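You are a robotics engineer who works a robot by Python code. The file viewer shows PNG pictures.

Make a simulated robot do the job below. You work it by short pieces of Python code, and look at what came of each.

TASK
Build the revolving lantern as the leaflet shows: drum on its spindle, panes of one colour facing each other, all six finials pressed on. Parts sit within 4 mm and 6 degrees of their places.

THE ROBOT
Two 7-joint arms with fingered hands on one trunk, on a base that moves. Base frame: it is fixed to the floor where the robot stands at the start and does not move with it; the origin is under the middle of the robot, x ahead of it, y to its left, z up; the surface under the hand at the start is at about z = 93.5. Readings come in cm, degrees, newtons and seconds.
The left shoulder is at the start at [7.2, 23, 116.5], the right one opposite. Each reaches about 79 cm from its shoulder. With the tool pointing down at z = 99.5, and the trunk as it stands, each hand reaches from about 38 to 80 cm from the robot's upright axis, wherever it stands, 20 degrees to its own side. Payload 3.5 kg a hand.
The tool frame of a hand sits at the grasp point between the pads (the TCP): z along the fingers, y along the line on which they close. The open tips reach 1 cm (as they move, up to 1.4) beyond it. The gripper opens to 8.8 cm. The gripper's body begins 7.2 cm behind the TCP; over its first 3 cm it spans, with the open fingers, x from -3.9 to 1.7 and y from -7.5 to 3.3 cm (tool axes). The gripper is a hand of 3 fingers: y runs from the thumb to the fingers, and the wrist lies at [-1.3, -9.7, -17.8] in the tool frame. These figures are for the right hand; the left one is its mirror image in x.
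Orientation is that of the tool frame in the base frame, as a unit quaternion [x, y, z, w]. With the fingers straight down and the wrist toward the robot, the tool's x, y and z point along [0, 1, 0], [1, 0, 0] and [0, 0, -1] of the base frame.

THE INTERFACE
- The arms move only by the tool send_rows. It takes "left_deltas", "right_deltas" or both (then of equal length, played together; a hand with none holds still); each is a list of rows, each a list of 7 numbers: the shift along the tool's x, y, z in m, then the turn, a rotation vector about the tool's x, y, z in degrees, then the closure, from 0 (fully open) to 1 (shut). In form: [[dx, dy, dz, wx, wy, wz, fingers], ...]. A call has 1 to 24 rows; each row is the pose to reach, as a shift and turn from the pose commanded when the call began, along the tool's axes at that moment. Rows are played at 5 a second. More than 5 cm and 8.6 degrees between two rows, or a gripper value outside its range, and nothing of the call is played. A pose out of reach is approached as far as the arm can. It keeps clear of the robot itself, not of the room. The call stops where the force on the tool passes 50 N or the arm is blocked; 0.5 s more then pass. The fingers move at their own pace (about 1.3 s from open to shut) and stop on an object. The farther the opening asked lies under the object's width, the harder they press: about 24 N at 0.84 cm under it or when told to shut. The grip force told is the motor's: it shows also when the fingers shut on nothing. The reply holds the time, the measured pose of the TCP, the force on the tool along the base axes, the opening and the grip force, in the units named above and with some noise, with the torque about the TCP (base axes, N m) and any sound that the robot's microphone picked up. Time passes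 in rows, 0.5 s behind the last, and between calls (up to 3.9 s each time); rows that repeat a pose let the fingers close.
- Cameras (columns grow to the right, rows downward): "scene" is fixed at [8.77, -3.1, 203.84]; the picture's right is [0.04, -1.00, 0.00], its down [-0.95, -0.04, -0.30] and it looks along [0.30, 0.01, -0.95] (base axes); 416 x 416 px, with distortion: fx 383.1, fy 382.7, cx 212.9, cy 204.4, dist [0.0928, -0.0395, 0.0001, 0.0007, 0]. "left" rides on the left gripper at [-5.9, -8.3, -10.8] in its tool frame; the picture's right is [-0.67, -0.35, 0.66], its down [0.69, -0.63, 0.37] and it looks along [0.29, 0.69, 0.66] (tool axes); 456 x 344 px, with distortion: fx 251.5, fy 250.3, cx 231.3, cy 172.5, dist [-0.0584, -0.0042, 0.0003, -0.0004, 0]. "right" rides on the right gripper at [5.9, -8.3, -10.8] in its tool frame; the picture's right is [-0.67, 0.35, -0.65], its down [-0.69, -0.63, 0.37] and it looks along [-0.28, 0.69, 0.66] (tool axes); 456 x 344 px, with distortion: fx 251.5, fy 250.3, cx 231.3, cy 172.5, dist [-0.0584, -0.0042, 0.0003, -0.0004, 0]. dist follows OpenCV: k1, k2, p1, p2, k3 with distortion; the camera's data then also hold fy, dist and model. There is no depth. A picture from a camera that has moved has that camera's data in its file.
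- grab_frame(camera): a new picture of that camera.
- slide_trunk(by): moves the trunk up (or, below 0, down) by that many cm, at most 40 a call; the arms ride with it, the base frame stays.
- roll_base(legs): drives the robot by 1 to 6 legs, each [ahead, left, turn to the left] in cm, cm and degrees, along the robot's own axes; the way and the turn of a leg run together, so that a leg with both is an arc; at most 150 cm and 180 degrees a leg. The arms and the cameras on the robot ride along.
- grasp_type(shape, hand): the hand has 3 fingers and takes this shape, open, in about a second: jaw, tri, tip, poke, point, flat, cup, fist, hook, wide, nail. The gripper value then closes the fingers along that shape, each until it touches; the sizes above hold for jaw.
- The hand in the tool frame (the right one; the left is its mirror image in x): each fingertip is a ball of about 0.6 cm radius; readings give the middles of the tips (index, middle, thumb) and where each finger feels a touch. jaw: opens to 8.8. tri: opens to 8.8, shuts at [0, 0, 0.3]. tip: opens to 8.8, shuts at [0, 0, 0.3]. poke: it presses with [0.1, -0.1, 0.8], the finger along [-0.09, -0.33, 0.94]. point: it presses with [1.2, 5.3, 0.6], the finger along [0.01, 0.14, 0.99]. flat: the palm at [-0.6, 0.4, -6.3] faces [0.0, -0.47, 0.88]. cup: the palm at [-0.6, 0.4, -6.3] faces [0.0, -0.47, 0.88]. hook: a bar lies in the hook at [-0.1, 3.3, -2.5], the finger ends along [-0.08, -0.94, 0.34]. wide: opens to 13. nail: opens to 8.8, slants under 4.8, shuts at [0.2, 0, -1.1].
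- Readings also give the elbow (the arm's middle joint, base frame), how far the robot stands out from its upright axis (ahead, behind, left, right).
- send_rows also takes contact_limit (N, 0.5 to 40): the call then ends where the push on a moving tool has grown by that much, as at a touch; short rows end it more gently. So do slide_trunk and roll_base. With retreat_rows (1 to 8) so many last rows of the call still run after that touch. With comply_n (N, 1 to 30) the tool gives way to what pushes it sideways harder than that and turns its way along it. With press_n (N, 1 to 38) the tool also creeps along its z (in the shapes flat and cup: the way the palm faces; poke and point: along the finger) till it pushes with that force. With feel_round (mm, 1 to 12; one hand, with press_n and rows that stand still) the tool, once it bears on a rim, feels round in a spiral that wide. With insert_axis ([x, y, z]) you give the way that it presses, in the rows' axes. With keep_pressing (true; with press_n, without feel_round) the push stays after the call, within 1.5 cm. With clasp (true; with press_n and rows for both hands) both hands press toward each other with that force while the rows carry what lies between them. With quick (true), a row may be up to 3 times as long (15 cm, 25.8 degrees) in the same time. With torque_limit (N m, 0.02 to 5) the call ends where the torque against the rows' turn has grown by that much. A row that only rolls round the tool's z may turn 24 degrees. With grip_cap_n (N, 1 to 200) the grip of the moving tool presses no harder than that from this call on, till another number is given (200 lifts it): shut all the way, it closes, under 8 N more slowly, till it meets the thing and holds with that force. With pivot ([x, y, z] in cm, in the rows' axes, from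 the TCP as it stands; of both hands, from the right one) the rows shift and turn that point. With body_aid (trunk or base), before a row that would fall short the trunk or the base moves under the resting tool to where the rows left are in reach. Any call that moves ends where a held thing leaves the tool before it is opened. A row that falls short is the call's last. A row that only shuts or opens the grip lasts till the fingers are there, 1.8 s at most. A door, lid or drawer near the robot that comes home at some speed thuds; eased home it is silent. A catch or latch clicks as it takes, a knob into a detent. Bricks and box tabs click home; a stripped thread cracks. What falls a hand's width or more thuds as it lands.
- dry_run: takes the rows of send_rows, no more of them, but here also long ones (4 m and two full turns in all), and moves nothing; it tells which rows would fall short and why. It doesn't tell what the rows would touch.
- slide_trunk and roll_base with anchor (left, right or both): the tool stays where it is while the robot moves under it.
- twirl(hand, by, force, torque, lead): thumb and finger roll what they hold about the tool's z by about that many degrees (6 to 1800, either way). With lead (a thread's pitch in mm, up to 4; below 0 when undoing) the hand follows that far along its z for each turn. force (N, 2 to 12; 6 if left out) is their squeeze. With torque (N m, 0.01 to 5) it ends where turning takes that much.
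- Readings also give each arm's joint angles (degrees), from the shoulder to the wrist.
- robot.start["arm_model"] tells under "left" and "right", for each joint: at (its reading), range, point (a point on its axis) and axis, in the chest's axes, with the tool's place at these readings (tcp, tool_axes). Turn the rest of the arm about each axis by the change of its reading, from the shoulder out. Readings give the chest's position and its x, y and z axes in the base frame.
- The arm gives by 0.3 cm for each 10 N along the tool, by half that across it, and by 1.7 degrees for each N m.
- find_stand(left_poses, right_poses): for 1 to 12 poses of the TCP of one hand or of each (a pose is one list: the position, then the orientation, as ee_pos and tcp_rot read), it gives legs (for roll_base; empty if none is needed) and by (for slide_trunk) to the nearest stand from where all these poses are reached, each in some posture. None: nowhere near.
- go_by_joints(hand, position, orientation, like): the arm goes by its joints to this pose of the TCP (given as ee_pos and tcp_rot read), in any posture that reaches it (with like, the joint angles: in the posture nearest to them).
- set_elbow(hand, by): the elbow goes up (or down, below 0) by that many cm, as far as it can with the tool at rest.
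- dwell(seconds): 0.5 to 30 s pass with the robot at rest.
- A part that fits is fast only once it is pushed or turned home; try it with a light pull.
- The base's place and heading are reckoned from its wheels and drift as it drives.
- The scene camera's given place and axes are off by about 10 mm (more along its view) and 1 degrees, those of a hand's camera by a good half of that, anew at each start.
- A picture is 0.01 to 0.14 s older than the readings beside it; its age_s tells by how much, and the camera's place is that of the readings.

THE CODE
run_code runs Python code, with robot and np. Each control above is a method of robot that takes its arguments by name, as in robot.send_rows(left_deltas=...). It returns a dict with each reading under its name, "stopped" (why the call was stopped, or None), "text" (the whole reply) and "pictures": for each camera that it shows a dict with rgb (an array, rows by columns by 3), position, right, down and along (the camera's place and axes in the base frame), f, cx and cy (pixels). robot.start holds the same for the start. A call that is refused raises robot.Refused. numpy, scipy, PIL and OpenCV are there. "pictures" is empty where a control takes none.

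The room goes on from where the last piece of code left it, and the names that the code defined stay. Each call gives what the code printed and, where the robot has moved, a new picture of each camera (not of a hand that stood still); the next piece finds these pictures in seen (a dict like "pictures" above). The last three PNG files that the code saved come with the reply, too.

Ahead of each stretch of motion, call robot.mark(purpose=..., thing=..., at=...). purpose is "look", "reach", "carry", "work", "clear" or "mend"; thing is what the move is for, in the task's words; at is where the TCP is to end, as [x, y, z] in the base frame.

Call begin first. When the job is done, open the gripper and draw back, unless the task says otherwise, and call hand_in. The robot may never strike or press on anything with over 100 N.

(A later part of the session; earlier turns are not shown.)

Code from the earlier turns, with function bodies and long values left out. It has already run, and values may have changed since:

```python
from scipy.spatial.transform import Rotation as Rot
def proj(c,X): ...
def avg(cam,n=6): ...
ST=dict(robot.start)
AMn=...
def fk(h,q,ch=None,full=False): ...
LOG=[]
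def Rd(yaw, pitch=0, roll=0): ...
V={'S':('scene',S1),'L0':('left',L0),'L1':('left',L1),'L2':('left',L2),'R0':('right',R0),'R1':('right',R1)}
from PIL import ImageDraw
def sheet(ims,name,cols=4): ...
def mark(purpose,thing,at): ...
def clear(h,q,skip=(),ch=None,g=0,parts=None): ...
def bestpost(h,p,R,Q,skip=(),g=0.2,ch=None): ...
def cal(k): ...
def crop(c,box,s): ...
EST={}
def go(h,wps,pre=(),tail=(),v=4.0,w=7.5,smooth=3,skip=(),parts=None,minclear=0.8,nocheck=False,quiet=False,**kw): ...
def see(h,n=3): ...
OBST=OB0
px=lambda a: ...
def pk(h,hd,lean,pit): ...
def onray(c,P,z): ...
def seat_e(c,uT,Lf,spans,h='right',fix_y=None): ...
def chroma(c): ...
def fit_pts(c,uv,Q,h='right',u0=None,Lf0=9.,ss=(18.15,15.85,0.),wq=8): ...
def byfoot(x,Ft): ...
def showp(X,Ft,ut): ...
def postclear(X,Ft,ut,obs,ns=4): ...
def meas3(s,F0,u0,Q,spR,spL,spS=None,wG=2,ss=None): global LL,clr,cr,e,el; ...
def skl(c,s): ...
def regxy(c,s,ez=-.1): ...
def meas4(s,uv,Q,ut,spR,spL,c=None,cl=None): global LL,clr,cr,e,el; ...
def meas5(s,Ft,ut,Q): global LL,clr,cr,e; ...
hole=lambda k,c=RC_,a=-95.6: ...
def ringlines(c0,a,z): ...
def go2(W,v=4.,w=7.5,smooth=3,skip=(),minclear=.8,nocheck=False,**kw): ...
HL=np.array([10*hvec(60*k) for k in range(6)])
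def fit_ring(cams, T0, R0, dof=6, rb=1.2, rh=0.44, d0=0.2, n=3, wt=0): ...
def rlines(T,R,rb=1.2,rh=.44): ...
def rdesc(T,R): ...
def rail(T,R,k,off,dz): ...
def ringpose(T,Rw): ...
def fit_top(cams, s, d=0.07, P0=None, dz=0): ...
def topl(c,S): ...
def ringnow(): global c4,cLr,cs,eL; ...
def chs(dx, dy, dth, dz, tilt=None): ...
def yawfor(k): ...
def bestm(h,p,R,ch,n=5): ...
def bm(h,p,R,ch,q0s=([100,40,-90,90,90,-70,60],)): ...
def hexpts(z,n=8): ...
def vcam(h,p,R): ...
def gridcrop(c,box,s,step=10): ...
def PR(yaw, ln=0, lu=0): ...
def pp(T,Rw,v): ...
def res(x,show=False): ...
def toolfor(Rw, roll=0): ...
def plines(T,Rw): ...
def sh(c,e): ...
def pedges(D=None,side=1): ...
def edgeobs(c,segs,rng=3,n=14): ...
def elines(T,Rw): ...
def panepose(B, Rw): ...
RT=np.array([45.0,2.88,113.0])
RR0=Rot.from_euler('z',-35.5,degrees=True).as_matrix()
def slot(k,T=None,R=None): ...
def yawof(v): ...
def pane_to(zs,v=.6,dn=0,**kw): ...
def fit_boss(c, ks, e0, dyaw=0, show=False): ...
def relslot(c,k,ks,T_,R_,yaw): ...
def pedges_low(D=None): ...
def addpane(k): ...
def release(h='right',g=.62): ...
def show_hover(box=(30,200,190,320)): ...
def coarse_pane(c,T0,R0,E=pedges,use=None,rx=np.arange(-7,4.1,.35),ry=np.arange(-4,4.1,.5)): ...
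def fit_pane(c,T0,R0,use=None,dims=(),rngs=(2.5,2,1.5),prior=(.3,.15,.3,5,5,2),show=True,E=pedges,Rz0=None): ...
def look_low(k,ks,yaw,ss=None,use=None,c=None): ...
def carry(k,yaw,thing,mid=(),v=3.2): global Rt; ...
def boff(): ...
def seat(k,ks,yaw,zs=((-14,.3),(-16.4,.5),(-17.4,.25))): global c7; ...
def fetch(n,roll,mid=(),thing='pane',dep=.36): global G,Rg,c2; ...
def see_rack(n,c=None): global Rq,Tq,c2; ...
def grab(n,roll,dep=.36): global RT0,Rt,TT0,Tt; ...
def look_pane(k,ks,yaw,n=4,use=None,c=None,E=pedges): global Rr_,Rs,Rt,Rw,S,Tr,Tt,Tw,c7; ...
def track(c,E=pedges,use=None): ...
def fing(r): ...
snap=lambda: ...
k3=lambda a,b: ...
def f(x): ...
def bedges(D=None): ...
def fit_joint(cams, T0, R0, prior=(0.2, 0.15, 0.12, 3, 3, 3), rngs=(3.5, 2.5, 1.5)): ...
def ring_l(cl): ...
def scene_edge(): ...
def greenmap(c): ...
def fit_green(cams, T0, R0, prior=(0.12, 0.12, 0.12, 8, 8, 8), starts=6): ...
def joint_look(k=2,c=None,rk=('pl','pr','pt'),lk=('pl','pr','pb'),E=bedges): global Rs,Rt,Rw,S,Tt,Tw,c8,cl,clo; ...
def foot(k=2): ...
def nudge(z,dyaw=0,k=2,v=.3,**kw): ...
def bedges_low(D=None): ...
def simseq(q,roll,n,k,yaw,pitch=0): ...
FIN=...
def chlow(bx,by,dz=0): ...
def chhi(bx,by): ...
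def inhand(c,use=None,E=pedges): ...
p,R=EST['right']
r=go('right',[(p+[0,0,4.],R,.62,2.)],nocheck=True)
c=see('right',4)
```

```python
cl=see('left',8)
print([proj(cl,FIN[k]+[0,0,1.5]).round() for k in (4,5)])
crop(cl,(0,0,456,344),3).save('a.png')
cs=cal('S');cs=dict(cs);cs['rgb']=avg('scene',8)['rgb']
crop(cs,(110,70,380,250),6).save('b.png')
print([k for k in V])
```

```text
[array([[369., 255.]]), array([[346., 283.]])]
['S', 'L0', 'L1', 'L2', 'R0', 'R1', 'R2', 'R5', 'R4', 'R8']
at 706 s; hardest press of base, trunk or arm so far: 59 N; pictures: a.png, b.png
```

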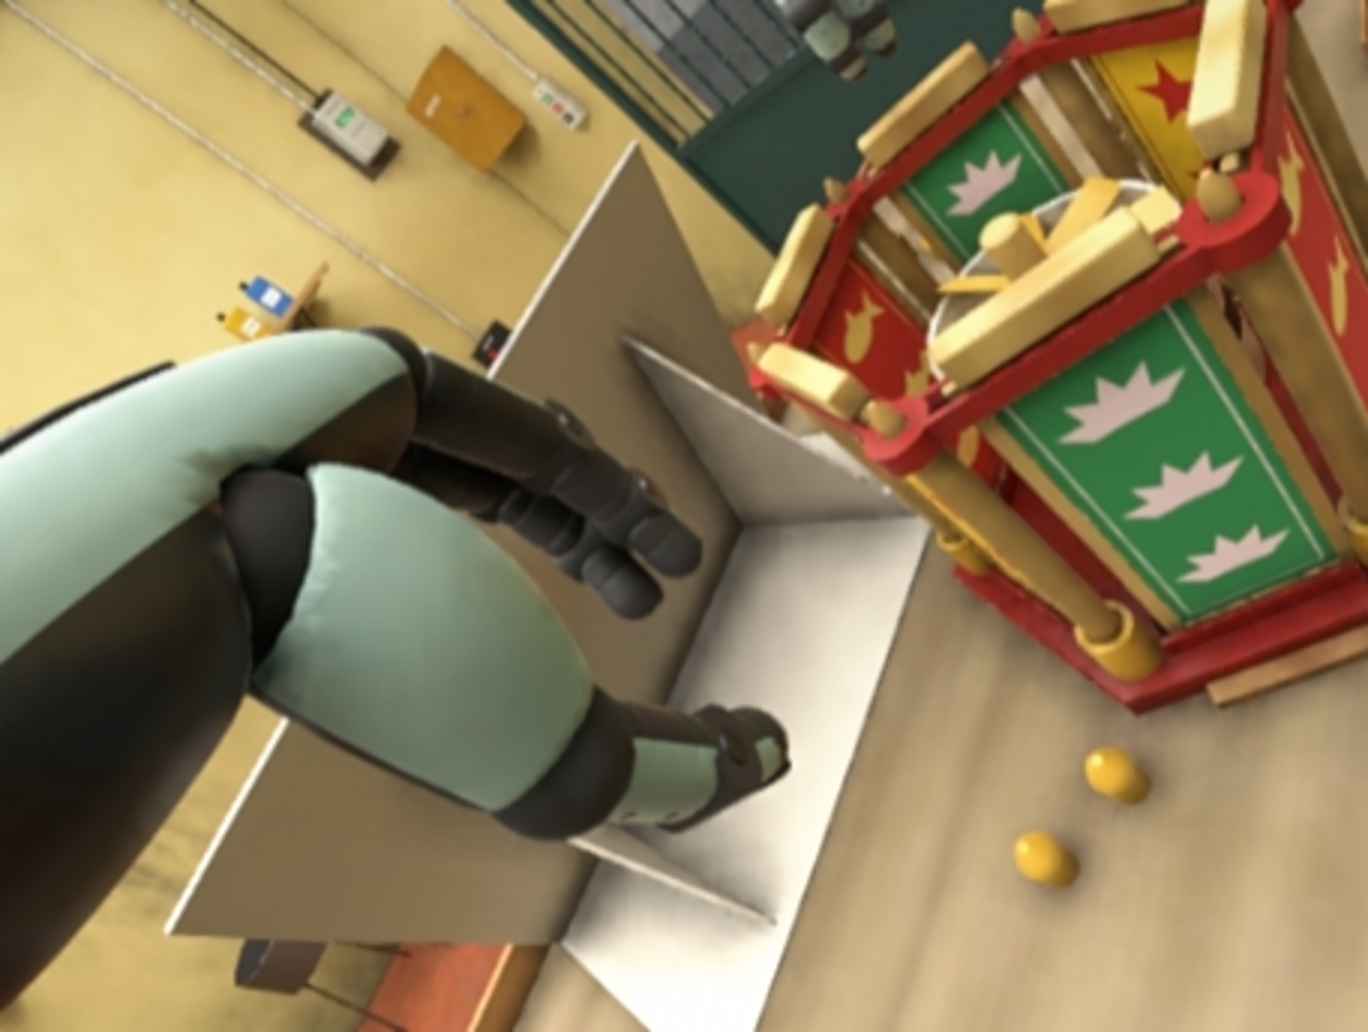

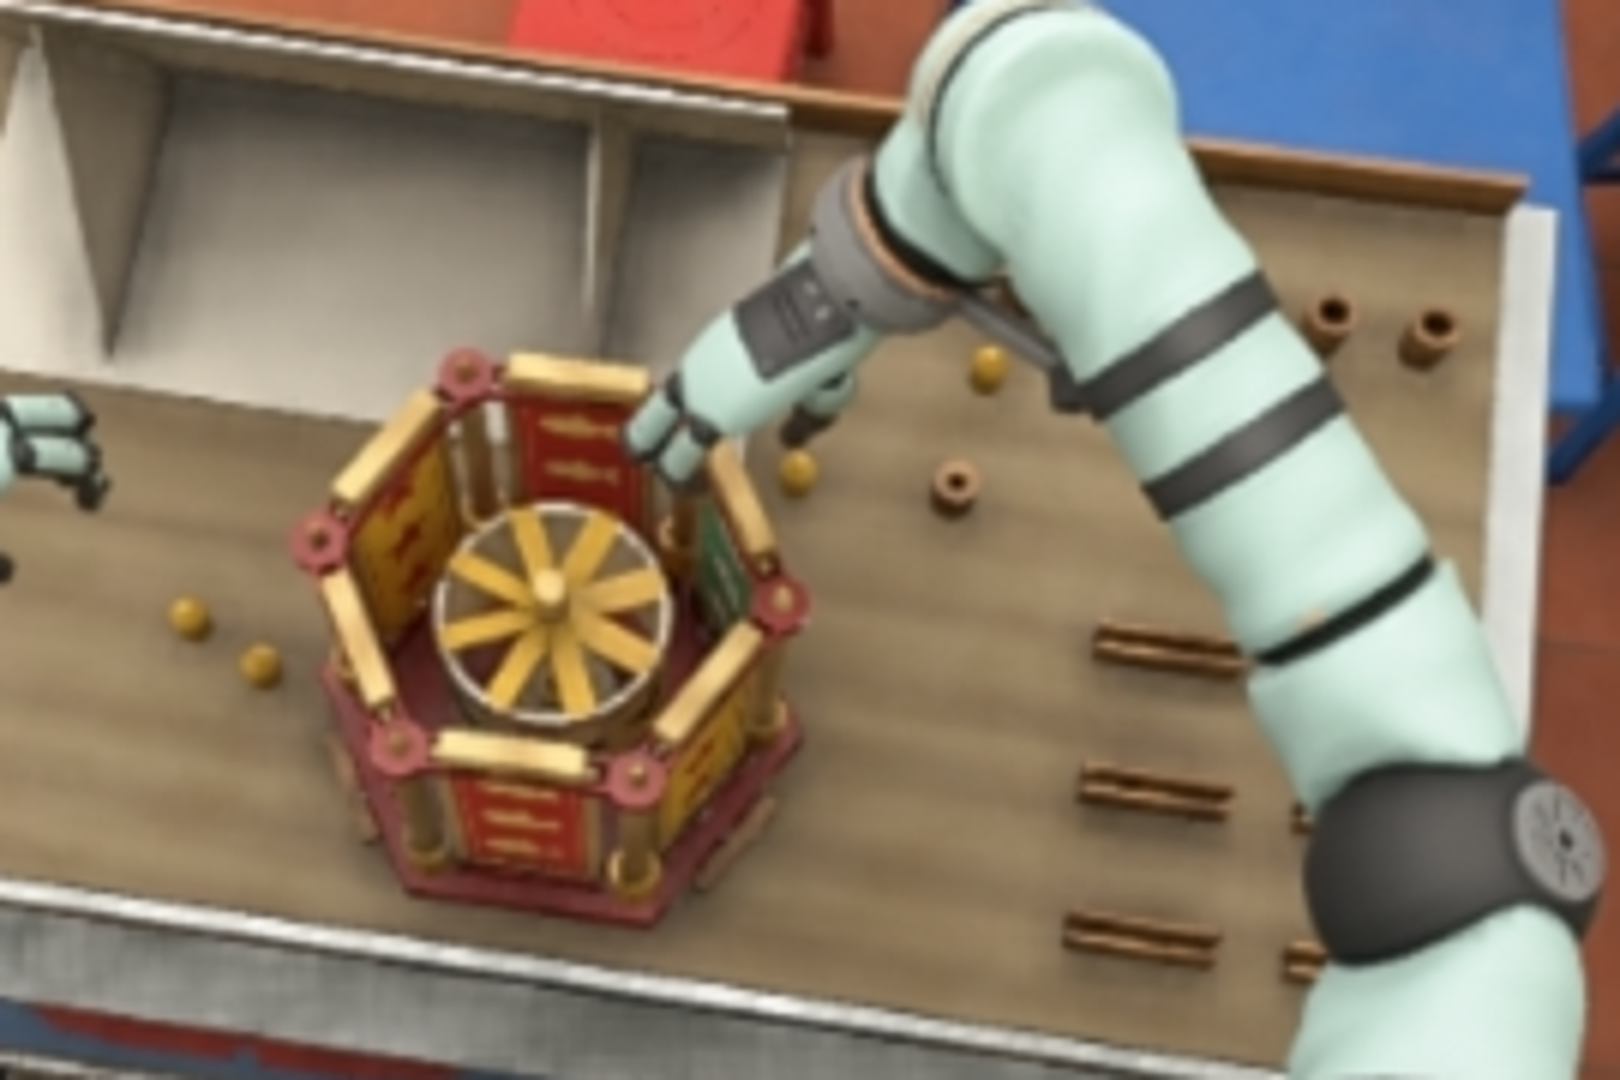

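```python
cams={}
for n,v in list(globals().items()):
    if isinstance(v,dict) and 'rgb' in v and 'position' in v and v['rgb'] is not None: cams[n]=v
for k in V: cams['V'+k]=cal(k)
res=[]
for n,c in cams.items():
    for k in FIN:
        X=FIN[k]+[0,0,1.5];d=X-np.array(c['position']);D=np.linalg.norm(d)
        try:
            if d@np.array(c['along'])/D<.65: continue
            uv=proj(c,X)[0]
        except Exception as ex: continue
        if 15<uv[0]<c['rgb'].shape[1]-15 and 15<uv[1]<c['rgb'].shape[0]-15: res.append((round(D,1),n,k,uv.round(),round(np.degrees(np.arcsin(-d[2]/D)))))
res.sort(key=lambda x:x[0]);print(res[:30])
ims=[]
for D,n,k,uv,el in res[:24]:
    w=int(600/D);im=crop(cams[n],(int(uv[0])-w,int(uv[1])-w,int(uv[0])+w,int(uv[1])+w),160/w);ImageDraw.Draw(im).text((2,2),f'{n} f{k} {D} el{el}',fill=(0,0,255));ims.append(im)
sheet(ims,'a.png',6)
```

```text
[(np.float64(19.3), 'cB0', 0, array([132., 172.]), 58), (np.float64(20.6), 'cD1', 0, array([318., 126.]), 28), (np.float64(20.6), 'cD2', 0, array([320., 125.]), 28), (np.float64(20.7), 'cD3', 0, array([318., 127.]), 28), (np.float64(21.7), 'cC0', 0, array([230.,  62.]), 19), (np.float64(22.4), 'VR4', 0, array([110., 157.]), 59), (np.float64(23.1), 'cD0', 0, array([286., 130.]), 36), (np.float64(23.6), 'R7', 0, array([119., 158.]), 58), (np.float64(23.8), 'cD1', 1, array([285., 256.]), 24), (np.float64(23.8), 'cD2', 1, array([286., 255.]), 24), (np.float64(24.0), 'cD3', 1, array([285., 256.]), 24), (np.float64(24.5), 'cD2', 2, array([254., 312.]), 23), (np.float64(24.6), 'cD1', 2, array([252., 312.]), 23), (np.float64(24.7), 'cD3', 2, array([253., 312.]), 23), (np.float64(25.5), 'cB0', 1, array([246., 194.]), 40), (np.float64(25.7), 'VR4', 1, array([218., 219.]), 48), (np.float64(26.1), 'ca', 0, array([278.,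 136.]), 13), (np.float64(26.2), 'cb', 0, array([282., 136.]), 12), (np.float64(26.4), 'R6', 4, array([90., 96.]), 47), (np.float64(26.4), 'cD0', 1, array([260., 244.]), 31), (np.float64(26.6), 'R7', 1, array([217., 225.]), 49), (np.float64(27.1), 'cD0', 2, array([229., 292.]), 30), (np.float64(27.2), 'R5', 4, array([ 85., 103.]), 49), (np.float64(27.2), 'VR4', 2, array([247., 264.]), 45), (np.float64(27.3), 'R2b', 0, array([ 92., 184.]), 66), (np.float64(27.6), 'VR2', 0, array([ 87., 183.]), 66), (np.float64(28.0), 'R7', 2, array([243., 272.]), 46), (np.float64(28.2), 'cd', 0, array([232., 139.]), 23), (np.float64(28.3), 'cB0', 2, array([280., 225.]), 36), (np.float64(28.5), 'cC0', 1, array([235., 162.]), 15)]
at 706 s; hardest press of base, trunk or arm so far: 59 N; pictures: a.png
```

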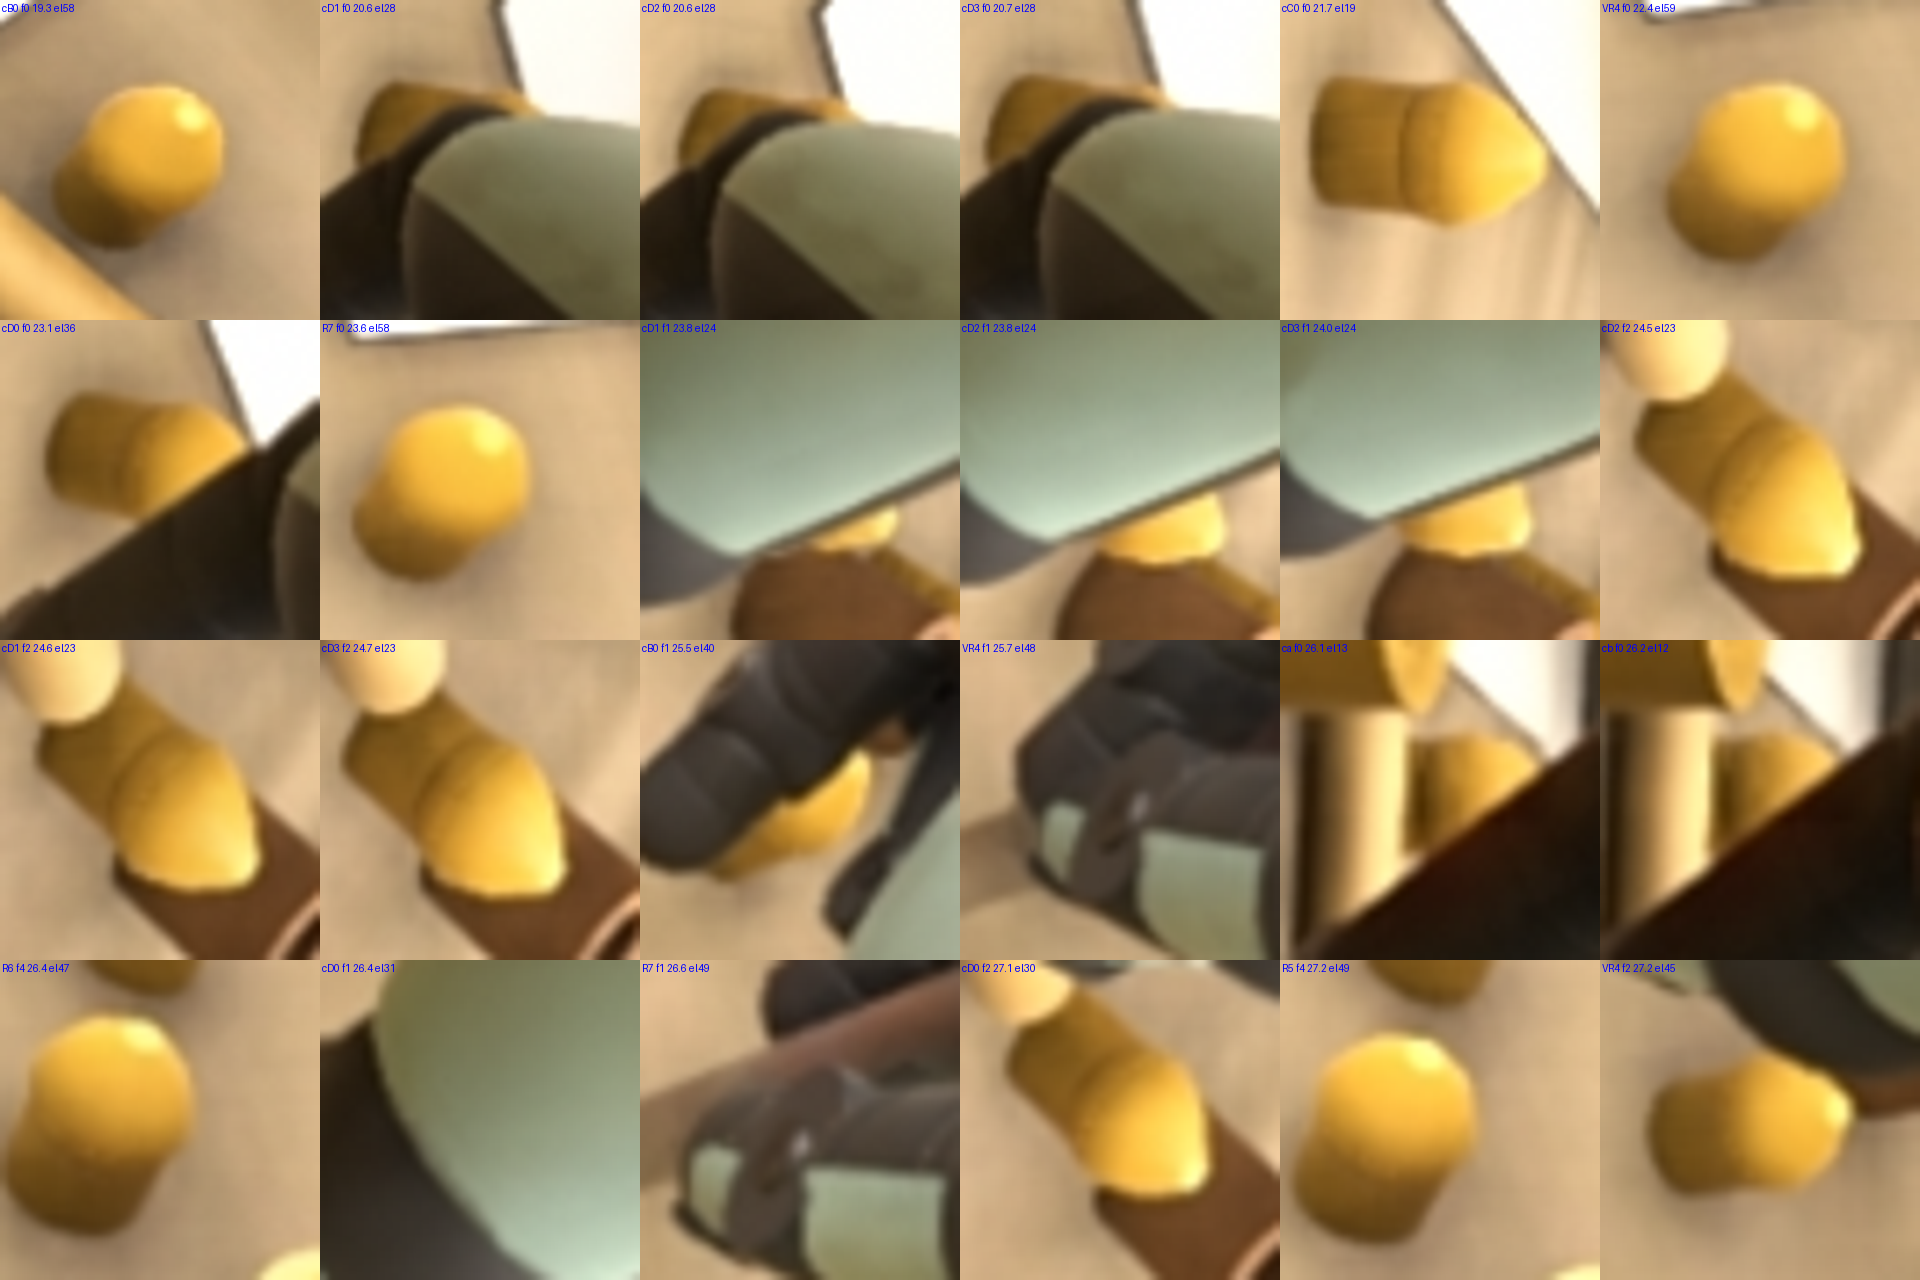

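```python
print({k:v for k,v in ST.items() if k not in('text',) and 'left' not in k and 'right' not in k})
seenz=set()
for l in LOG:
    if 'chest position' in l:
        z=round(l['chest position'][2]/2)
        if z not in seenz: seenz.add(z);print(l['time'],l['chest position'],l['chest axes'][0])
print(AMn['right']['rng'].T,AMn['left']['rng'].T)
PIN={k:RT+RR0@HL[k] for k in range(6)};print(PIN)
print(OBST['stand'].min(0),OBST['stand'].max(0),len(OBST['stand']))
```

```text
{'stopped': None, 'time': 705.7, 'robot x, y, heading': [-2.83, 1.73, -0.3], 'stands out': [61.1, 25.0, 55.2, 38.0], 'chest position': [-5.55, 1.84, 134.24], 'chest axes': [[1.0, -0.0044, -0.0073], [0.0044, 1.0, -0.0008], [0.0073, 0.0008, 1.0]], 'pictures': {'scene': {'position': array([  8.77,  -3.1 , 203.84]), 'right': array([ 0.04, -1.  ,  0.  ]), 'down': array([-0.95, -0.04, -0.3 ]), 'along': array([ 0.3 ,  0.01, -0.95]), 'f': 383.1, 'cx': 212.9, 'cy': 204.4, 'fy': 382.7, 'dist': array([ 0.09, -0.04,  0.  ,  0.  ,  0.  ]), 'model': 'radial', 'age_s': 0.044, 'rgb': array([[[176,  97,  66],
        [176,  97,  64],
        [177,  98,  64],
        ...,
        [144,  79,  53],
        [144,  81,  55],
        [144,  82,  57]],

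       [[177,  98,  67],
        [178,  99,  67],
        [179, 100,  67],
        ...,
        [145,  80,  55],
        [144,  81,  56],
        [144,  82,  58]],

       [[180, 101,  71],
        [179, 101,  69],
        [181, 102,  70],
        ...,
        [143,  80,  56],
        [142,  81,  57],
        [143,  82,  59]],

       ...,

       [[151,  85,  61],
        [152,  85,  61],
        [154,  87,  63],
        ...,
        [141,  78,  52],
        [142,  79,  53],
        [141,  79,  52]],

       [[152,  85,  61],
        [152,  85,  61],
        [154,  87,  63],
        ...,
        [140,  76,  52],
        [138,  75,  50],
        [140,  78,  51]],

       [[152,  86,  62],
        [153,  86,  62],
        [153,  86,  62],
        ...,
        [140,  77,  53],
        [139,  76,  52],
        [140,  78,  51]]], shape=(416, 416, 3), dtype=uint8)}, 'right': {'position': array([ 29.46, -21.88, 140.46]), 'right': array([ 0.35, -0.67,  0.65]), 'down': array([-0.63, -0.68, -0.37]), 'along': array([ 0.69, -0.28, -0.66]), 'f': 251.5, 'cx': 231.3, 'cy': 172.5, 'fy': 250.3, 'dist': array([-0.06, -0.  ,  0.  , -0.  ,  0.  ]), 'model': 'radial', 'age_s': 0.052, 'rgb': array([[[254, 255, 234],
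        [254, 254, 235],
        [255, 255, 238],
        ...,
        [255, 255, 190],
        [255, 254, 190],
        [255, 254, 191]],

       [[254, 254, 234],
        [255, 255, 237],
        [255, 255, 237],
        ...,
        [254, 254, 189],
        [255, 255, 191],
        [255, 255, 192]],

       [[255, 255, 236],
        [255, 255, 238],
        [255, 255, 238],
        ...,
        [255, 255, 192],
        [255, 255, 191],
        [255, 255, 191]],

       ...,

       [[159,  94,  69],
        [159,  94,  68],
        [160,  94,  68],
        ...,
        [ 91,  87,  72],
        [ 92,  86,  73],
        [ 92,  85,  72]],

       [[158,  93,  67],
        [158,  93,  67],
        [159,  94,  68],
        ...,
        [ 91,  86,  73],
        [ 93,  87,  74],
        [ 93,  87,  74]],

       [[159,  94,  69],
        [158,  94,  68],
        [160,  94,  68],
        ...,
        [ 92,  86,  74],
        [ 90,  85,  72],
        [ 92,  86,  73]]], shape=(344, 456, 3), dtype=uint8)}, 'left': {'position': array([ 32.08,  -5.06, 138.17]), 'right': array([-0.35, -0.67, -0.66]), 'down': array([-0.63,  0.69, -0.37]), 'along': array([ 0.69,  0.29, -0.66]), 'f': 251.5, 'cx': 231.3, 'cy': 172.5, 'fy': 250.3, 'dist': array([-0.06, -0.  ,  0.  , -0.  ,  0.  ]), 'model': 'radial', 'age_s': 0.031, 'rgb': array([[[232, 209, 134],
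        [233, 210, 135],
        [234, 211, 136],
        ...,
        [168, 146, 110],
        [171, 149, 112],
        [177, 155, 117]],

       [[234, 211, 136],
        [234, 211, 136],
        [234, 211, 136],
        ...,
        [166, 144, 108],
        [171, 150, 113],
        [174, 152, 114]],

       [[234, 211, 136],
        [235, 212, 137],
        [233, 211, 137],
        ...,
        [161, 140, 104],
        [167, 146, 109],
        [170, 149, 111]],

       ...,

       [[ 82,  77,  75],
        [156, 152, 149],
        [214, 210, 207],
        ...,
        [ 72,  69,  70],
        [ 57,  56,  61],
        [ 45,  46,  54]],

       [[ 83,  79,  77],
        [160, 155, 153],
        [216, 212, 209],
        ...,
        [ 50,  52,  60],
        [ 43,  46,  58],
        [ 43,  48,  62]],

       [[132, 127, 125],
        [203, 199, 196],
        [228, 225, 222],
        ...,
        [ 44,  49,  62],
        [ 45,  51,  66],
        [ 45,  51,  67]]], shape=(344, 456, 3), dtype=uint8)}}, 'arm_model': {'left': {'at': [147.76, 50.76, -83.04, 98.84, 140.92, -109.77, 115.34], 'range': [[-66.0, 170.0], [-23.0, 147.0], [-147.0, 147.0], [2.0, 144.0], [-164.0, 164.0], [-164.0, 164.0], [-172.0, 172.0]], 'point': [[3.74, 17.4, 0.08], [4.79, 23.06, 3.58], [8.79, 25.96, 11.15], [18.67, 29.98, 29.56], [21.11, 21.47, 33.25], [23.43, 2.34, 35.79], [27.39, 2.33, 31.97]], 'axis': [[0.0005, -0.9556, -0.2947], [-0.8469, -0.1571, 0.508], [-0.4427, -0.3206, -0.8374], [0.8764, 0.0427, -0.4797], [-0.1193, 0.9843, -0.1302], [-0.9035, 0.3701, -0.2164], [-0.7195, 0.0012, 0.6945]], 'slides': [False, False, False, False, False, False, False], 'tcp': [35.78, 1.04, 19.74], 'tool_axes': [[-0.0002, 1.0, -0.0018], [0.9877, 0.0004, 0.1566], [0.1566, -0.0018, -0.9877]]}, 'right': {'at': [23.81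, 137.36, 25.79, 103.67, -80.26, 93.56, -172.46], 'range': [[-66.0, 170.0], [-23.0, 147.0], [-147.0, 147.0], [2.0, 144.0], [-164.0, 164.0], [-164.0, 164.0], [-172.0, 172.0]], 'point': [[3.73, -17.2, 0.11], [4.54, -23.89, 0.28], [2.69, -30.12, 6.55], [0.31, -43.44, 22.97], [6.6, -39.88, 29.28], [20.21, -28.81, 37.66], [24.16, -28.8, 33.83]], 'axis': [[-0.0008, -0.9551, 0.2964], [-0.914, -0.1195, -0.3876], [-0.2045, -0.6894, 0.6949], [-0.7131, 0.5912, 0.3767], [0.6999, 0.5695, 0.431], [0.2799, 0.8588, -0.429], [0.7185, 0.0008, -0.6955]], 'slides': [False, False, False, False, False, False, False], 'tcp': [32.54, -27.52, 21.6], 'tool_axes': [[-0.0005, 1.0, 0.0006], [0.9879, 0.0004, 0.1553], [0.1553, 0.0007, -0.9879]]}}, 'hardest press of base, trunk or arm so far': '59 N', 'stops so far': 1}
3.5 [1.9, -0.1, 113.73] [0.9879, 0.0001, -0.155]
517.2 [-17.9, 8.3, 134.13] [1.0, -0.0035, -0.007]
[[ -66.  -23. -147.    2. -164. -164. -172.]
 [ 170.  147.  147.  144.  164.  164.  172.]] [[ -66.  -23. -147.    2. -164. -164. -172.]
 [ 170.  147.  147.  144.  164.  164.  172.]]
{0: array([ 53.14,  -2.93, 113.  ]), 1: array([ 54.1 ,   7.03, 113.  ]), 2: array([ 45.96,  12.83, 113.  ]), 3: array([ 36.86,   8.69, 113.  ]), 4: array([ 35.9 ,  -1.27, 113.  ]), 5: array([ 44.04,  -7.07, 113.  ])}
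[60.48 -7.3  94.6 ] [ 82.29  36.23 120.79] 1072
at 706 s; hardest press of base, trunk or arm so far: 59 N; pictures: none, as the robot has not moved
```

```python
import time
def chmid(dz,bx=-2.83,by=1.73):
    t=dz/20;return np.array([bx+2.0-4.7*t,by,113.8+20.4*t]),Rot.from_euler('y',8.6*(1-t)-.4*t,degrees=True).as_matrix()
Q0S={'right':([60,40,-40,90,100,-80,20],[100,40,-90,90,90,-70,60],[30,60,-10,80,120,-80,-30]),'left':([60,40,-40,90,100,-80,20],[100,40,-90,90,90,-70,60],[30,60,-10,80,120,-80,-30])}
t0=time.time()
for dz in (0,10,20):
    ch=chmid(dz);print('dz',dz)
    for h in('right','left'):
        for k in range(6):
            a=-35.5+60*k;o=[]
            for y in (a,a+180):
                y=(y+180)%360-180
                if (h=='right' and not -60<y<150) or (h=='left' and not -150<y<60): continue
                m,q=bm(h,PIN[k]+[0,0,2.5],Rd(y),ch,Q0S[h][:2])
                o.append((round(y),m,None if q is None else (q.astype(int).tolist(),clear(h,q,('ring','p0','p1','p2','p3','p4','p5','q0','q1','q2','q3','q4','q5'),ch,.7))))
            print(' ',h,k,o)
print(time.time()-t0)
```

```text
dz 0
  right 0 [(-36, 35, ([131, 38, -94, 79, 128, -114, 137], (np.float64(5.1), 'fing', 'stand'))), (144, -1, None)]
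  right 1 [(24, 54, ([109, 31, -58, 75, 104, -100, 74], (np.float64(5.0), 'fing', 'stand')))]
  right 2 [(84, 40, ([102, 21, -42, 71, 124, -102, 19], (np.float64(7.0), 'thumb2', 'drum')))]
  right 3 [(144, -1, None), (-36, 15, ([153, 24, -100, 92, 149, -109, 157], (np.float64(6.5), 'fing2', 'drum')))]
  right 4 [(24, 19, ([114, 57, -60, 125, 120, -103, 105], (np.float64(6.2), 'fing2', 'drum')))]
  right 5 [(84, 22, ([86, 51, -32, 96, 142, -111, 20], (np.float64(6.5), 'fing2', 'drum')))]
  left 0 [(-36, 56, ([106, 33, -56, 77, 106, -96, 62], (np.float64(4.6), 'fing', 'stand')))]
  left 1 [(24, 45, ([123, 41, -83, 82, 119, -115, 127], (np.float64(5.3), 'fing', 'stand')))]
  left 2 [(-96, 13, ([86, 47, -29, 86, 151, -124, 11], (np.float64(6.4), 'fing2', 'drum')))]
  left 3 [(-36, 18, ([106, 66, -54, 126, 121, -96, 83], (np.float64(6.4), 'fing2', 'drum')))]
  left 4 [(24, 20, ([149, 35, -94, 106, 140, -107, 152], (np.float64(6.7), 'fing2', 'drum')))]
  left 5 [(-96, 33, ([99, 22, -38, 74, 131, -109, 14], (np.float64(7.0), 'thumb2', 'drum')))]
dz 10
  right 0 [(-36, 33, ([115, 33, -95, 81, 114, -106, 139], (np.float64(5.2), 'fing', 'stand'))), (144, -1, None)]
  right 1 [(24, 51, ([95, 28, -64, 77, 91, -87, 71], (np.float64(5.0), 'fing', 'stand')))]
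  right 2 [(84, 44, ([89, 21, -52, 73, 116, -87, 8], (np.float64(6.6), 'thumb2', 'drum')))]
  right 3 [(144, 10, ([84, 14, -41, 73, 154, -131, -17], (np.float64(6.9), 'thumb2', 'drum'))), (-36, 19, ([147, 15, -112, 96, 138, -86, 153], (np.float64(6.5), 'fing2', 'drum')))]
  right 4 [(24, 14, ([95, 52, -65, 130, 99, -98, 106], (np.float64(6.6), 'fing2', 'drum')))]
  right 5 [(84, 35, ([71, 48, -38, 98, 129, -99, 7], (np.float64(6.2), 'fing2', 'drum')))]
  left 0 [(-36, 53, ([92, 30, -60, 79, 94, -84, 58], (np.float64(4.9), 'fing', 'stand')))]
  left 1 [(24, 44, ([107, 37, -85, 84, 105, -106, 128], (np.float64(5.4), 'fing', 'stand')))]
  left 2 [(-96, 26, ([70, 44, -32, 87, 138, -113, -3], (np.float64(6.6), 'fing2', 'drum')))]
  left 3 [(-36, 14, ([72, 51, -41, 130, 104, -109, 86], (np.float64(6.2), 'fing2', 'drum')))]
  left 4 [(24, 21, ([144, 25, -110, 110, 125, -82, 151], (np.float64(5.8), 'fing2', 'drum')))]
  left 5 [(-96, 41, ([86, 22, -47, 76, 123, -95, 1], (np.float64(7.3), 'thumb2', 'drum')))]
dz 20
  right 0 [(-36, 33, ([92, 26, -86, 75, 96, -106, 139], (np.float64(5.3), 'fing', 'stand'))), (144, -1, None)]
  right 1 [(24, 45, ([82, 22, -69, 70, 79, -74, 65], (np.float64(4.8), 'fing', 'stand')))]
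  right 2 [(84, 39, ([77, 16, -58, 66, 110, -76, -6], (np.float64(6.9), 'thumb2', 'drum')))]
  right 3 [(144, 22, ([72, 11, -48, 66, 142, -122, -35], (np.float64(6.8), 'thumb2', 'drum'))), (-36, 16, ([133, 4, -119, 92, 127, -75, 156], (np.float64(6.2), 'fing2', 'drum')))]
  right 4 [(24, 18, ([65, 42, -61, 126, 79, -104, 100], (np.float64(6.0), 'fing2', 'drum')))]
  right 5 [(84, 46, ([58, 43, -43, 92, 118, -89, -7], (np.float64(6.6), 'fing2', 'drum')))]
  left 0 [(-36, 47, ([79, 24, -66, 72, 83, -71, 51], (np.float64(5.0), 'fing', 'stand')))]
  left 1 [(24, 47, ([84, 28, -75, 77, 85, -106, 125], (np.float64(5.1), 'fing', 'stand')))]
  left 2 [(-96, 38, ([58, 38, -36, 81, 126, -104, -18], (np.float64(6.9), 'fing2', 'drum')))]
  left 3 [(-36, 18, ([53, 45, -47, 126, 82, -99, 74], (np.float64(6.3), 'fing2', 'drum')))]
  left 4 [(24, 15, ([132, 13, -118, 106, 111, -71, 157], (np.float64(6.5), 'fing2', 'drum')))]
  left 5 [(-96, 41, ([74, 18, -55, 69, 116, -83, -14], (np.float64(6.6), 'thumb2', 'drum')))]
3.4813899993896484
at 706 s; hardest press of base, trunk or arm so far: 59 N; pictures: none, as the robot has not moved
```

```python
for dz in (0,6):
    ch=chmid(dz);print('dz',dz)
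    for k in range(6):
        h='right' if k<4 else 'left';o=[]
        for y in (range(-15,121,15) if h=='right' else range(15,-121,-15)):
            m,q=bm(h,FIN[k]+[0,0,1.3],Rd(y),ch,Q0S[h][:2])
            if q is not None:
                b=bestpost(h,FIN[k]+[0,0,1.3],Rd(y),q,g=.7,ch=ch,skip=('edge',));o.append((y,b[3],float(b[2][0]),b[2][1],b[2][2],round(fk(h,b[1],ch,True)[2][3][2])))
        print(k,o)
c=cal('S');gridcrop(c,(240,80,370,170),10).save('a.png')
for n in('cB0','cD0','R7'): print(n,cams[n]['position'])
crop(cams['R7'],(0,0,456,344),3).save('b.png')
```

```text
dz 0
0 [(-15, 16, -2.7, 'wrist', 'ring', 130), (0, 20, -1.2, 'cam', 'drum', 129), (15, 24, -1.6, 'cam', 'p5', 128), (30, 29, -0.7, 'cam', 'p5', 127), (45, 35, 2.2, 'cam', 'p5', 125), (60, 23, 3.3, 'thumb', 'hs', 122), (75, 23, 2.9, 'thumb', 'hs', 117), (90, 24, 2.6, 'fing', 's0', 113), (105, 22, 1.8, 'fing', 's0', 111)]
1 [(-15, 24, 2.0, 'thumb', 'hs', 126), (0, 27, 2.1, 'thumb', 'hs', 125), (15, 32, 2.5, 'thumb', 'hs', 124), (30, 36, 3.1, 'thumb', 'hs', 122), (45, 29, 3.8, 'thumb', 'hs', 118), (60, 25, 4.5, 'thumb', 'hs', 115), (75, 25, 5.2, 'fing2', 'hs', 113)]
2 [(-15, 36, 5.2, 'thumb', 'hs', 123), (0, 37, 5.8, 'thumb', 'hs', 123), (15, 33, 6.6, 'thumb', 'hs', 123), (30, 40, 7.4, 'thumb', 'hs', 119), (45, 38, 8.0, 'fing2', 'hs', 114), (60, 39, 7.3, 'fing', 'hs', 111)]
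3 [(-15, 27, 3.5, 'cam', 'stand', 118), (0, 30, 6.3, 'cam', 'stand', 118), (15, 20, 8.3, 'cam', 'hs', 115)]
4 [(15, 16, -2.1, 'cam', 'p2', 133), (0, 19, 0.4, 'cam', 'p2', 128), (-15, 19, 2.2, 'fing2', 'base', 125), (-30, 22, 1.8, 'fing2', 'base', 124), (-45, 26, 1.0, 'fing', 's2', 124), (-60, 32, 0.1, 'fing', 's2', 123), (-75, 28, -0.7, 'fing', 's2', 122), (-90, 19, -1.1, 'fing', 's2', 119), (-105, 18, -1.1, 'fing', 's2', 113), (-120, 15, -0.6, 'fing', 's2', 108)]
5 [(15, 22, 0.1, 'cam', 'p2', 130), (0, 23, 2.8, 'cam', 'p2', 126), (-15, 24, 5.5, 'cam', 'p2', 124), (-30, 30, 6.2, 'fing2', 'base', 92), (-45, 33, 5.4, 'fing', 's2', 123), (-60, 38, 4.5, 'fing', 's2', 122), (-75, 34, 3.7, 'fing', 's2', 114), (-90, 34, 3.1, 'fing', 's2', 103), (-105, 24, 2.8, 'fing', 's2', 103), (-120, 13, 2.8, 'fing', 's2', 105)]
dz 6
0 [(-15, 19, -2.7, 'wrist', 'ring', 131), (0, 20, -1.2, 'cam', 'drum', 131), (15, 24, -1.6, 'cam', 'p5', 130), (30, 24, -0.7, 'cam', 'p5', 130), (45, 33, 2.2, 'cam', 'p5', 127), (60, 21, 3.3, 'thumb', 'hs', 124), (75, 23, 2.9, 'thumb', 'hs', 119), (90, 26, 2.6, 'fing', 's0', 116), (105, 17, 1.8, 'fing', 's0', 117)]
1 [(-15, 22, 2.0, 'thumb', 'hs', 128), (0, 25, 2.1, 'thumb', 'hs', 127), (15, 31, 2.5, 'thumb', 'hs', 126), (30, 34, 3.1, 'thumb', 'hs', 124), (45, 24, 3.8, 'thumb', 'hs', 121), (60, 31, 4.5, 'thumb', 'hs', 116)]
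2 [(-15, 31, 5.2, 'thumb', 'hs', 126), (0, 34, 5.8, 'thumb', 'hs', 126), (15, 32, 6.6, 'thumb', 'hs', 125), (30, 39, 7.4, 'thumb', 'hs', 121), (45, 38, 8.0, 'fing2', 'hs', 117), (60, 16, 7.3, 'fing', 'hs', 117)]
3 []
4 [(15, 23, -2.1, 'cam', 'p2', 133), (0, 24, 0.4, 'cam', 'p2', 130), (-15, 25, 2.2, 'fing2', 'base', 128), (-30, 28, 1.8, 'fing2', 'base', 128), (-45, 32, 1.0, 'fing', 's2', 128), (-60, 37, 0.1, 'fing', 's2', 127), (-75, 30, -0.7, 'fing', 's2', 125), (-90, 20, -1.1, 'fing', 's2', 123), (-105, 16, -1.1, 'fing', 's2', 120), (-120, 15, -0.6, 'fing', 's2', 117)]
5 [(15, 27, 0.0, 'cam', 'p2', 131), (0, 29, 2.8, 'cam', 'p2', 129), (-15, 30, 5.5, 'cam', 'p2', 128), (-30, 33, 6.2, 'fing2', 'base', 128), (-45, 38, 5.4, 'fing', 's2', 127), (-60, 39, 4.5, 'fing', 's2', 126), (-75, 36, 3.7, 'fing', 's2', 119), (-90, 34, 3.1, 'fing', 's2', 112), (-105, 33, 2.8, 'fing', 's2', 106), (-120, 24, 2.8, 'fing', 's2', 107)]
cB0 [ 48.01  -7.72 112.41]
cD0 [ 42.01 -17.83 109.62]
R7 [ 47.39 -14.72 116.01]
at 706 s; hardest press of base, trunk or arm so far: 59 N; pictures: a.png, b.png
```

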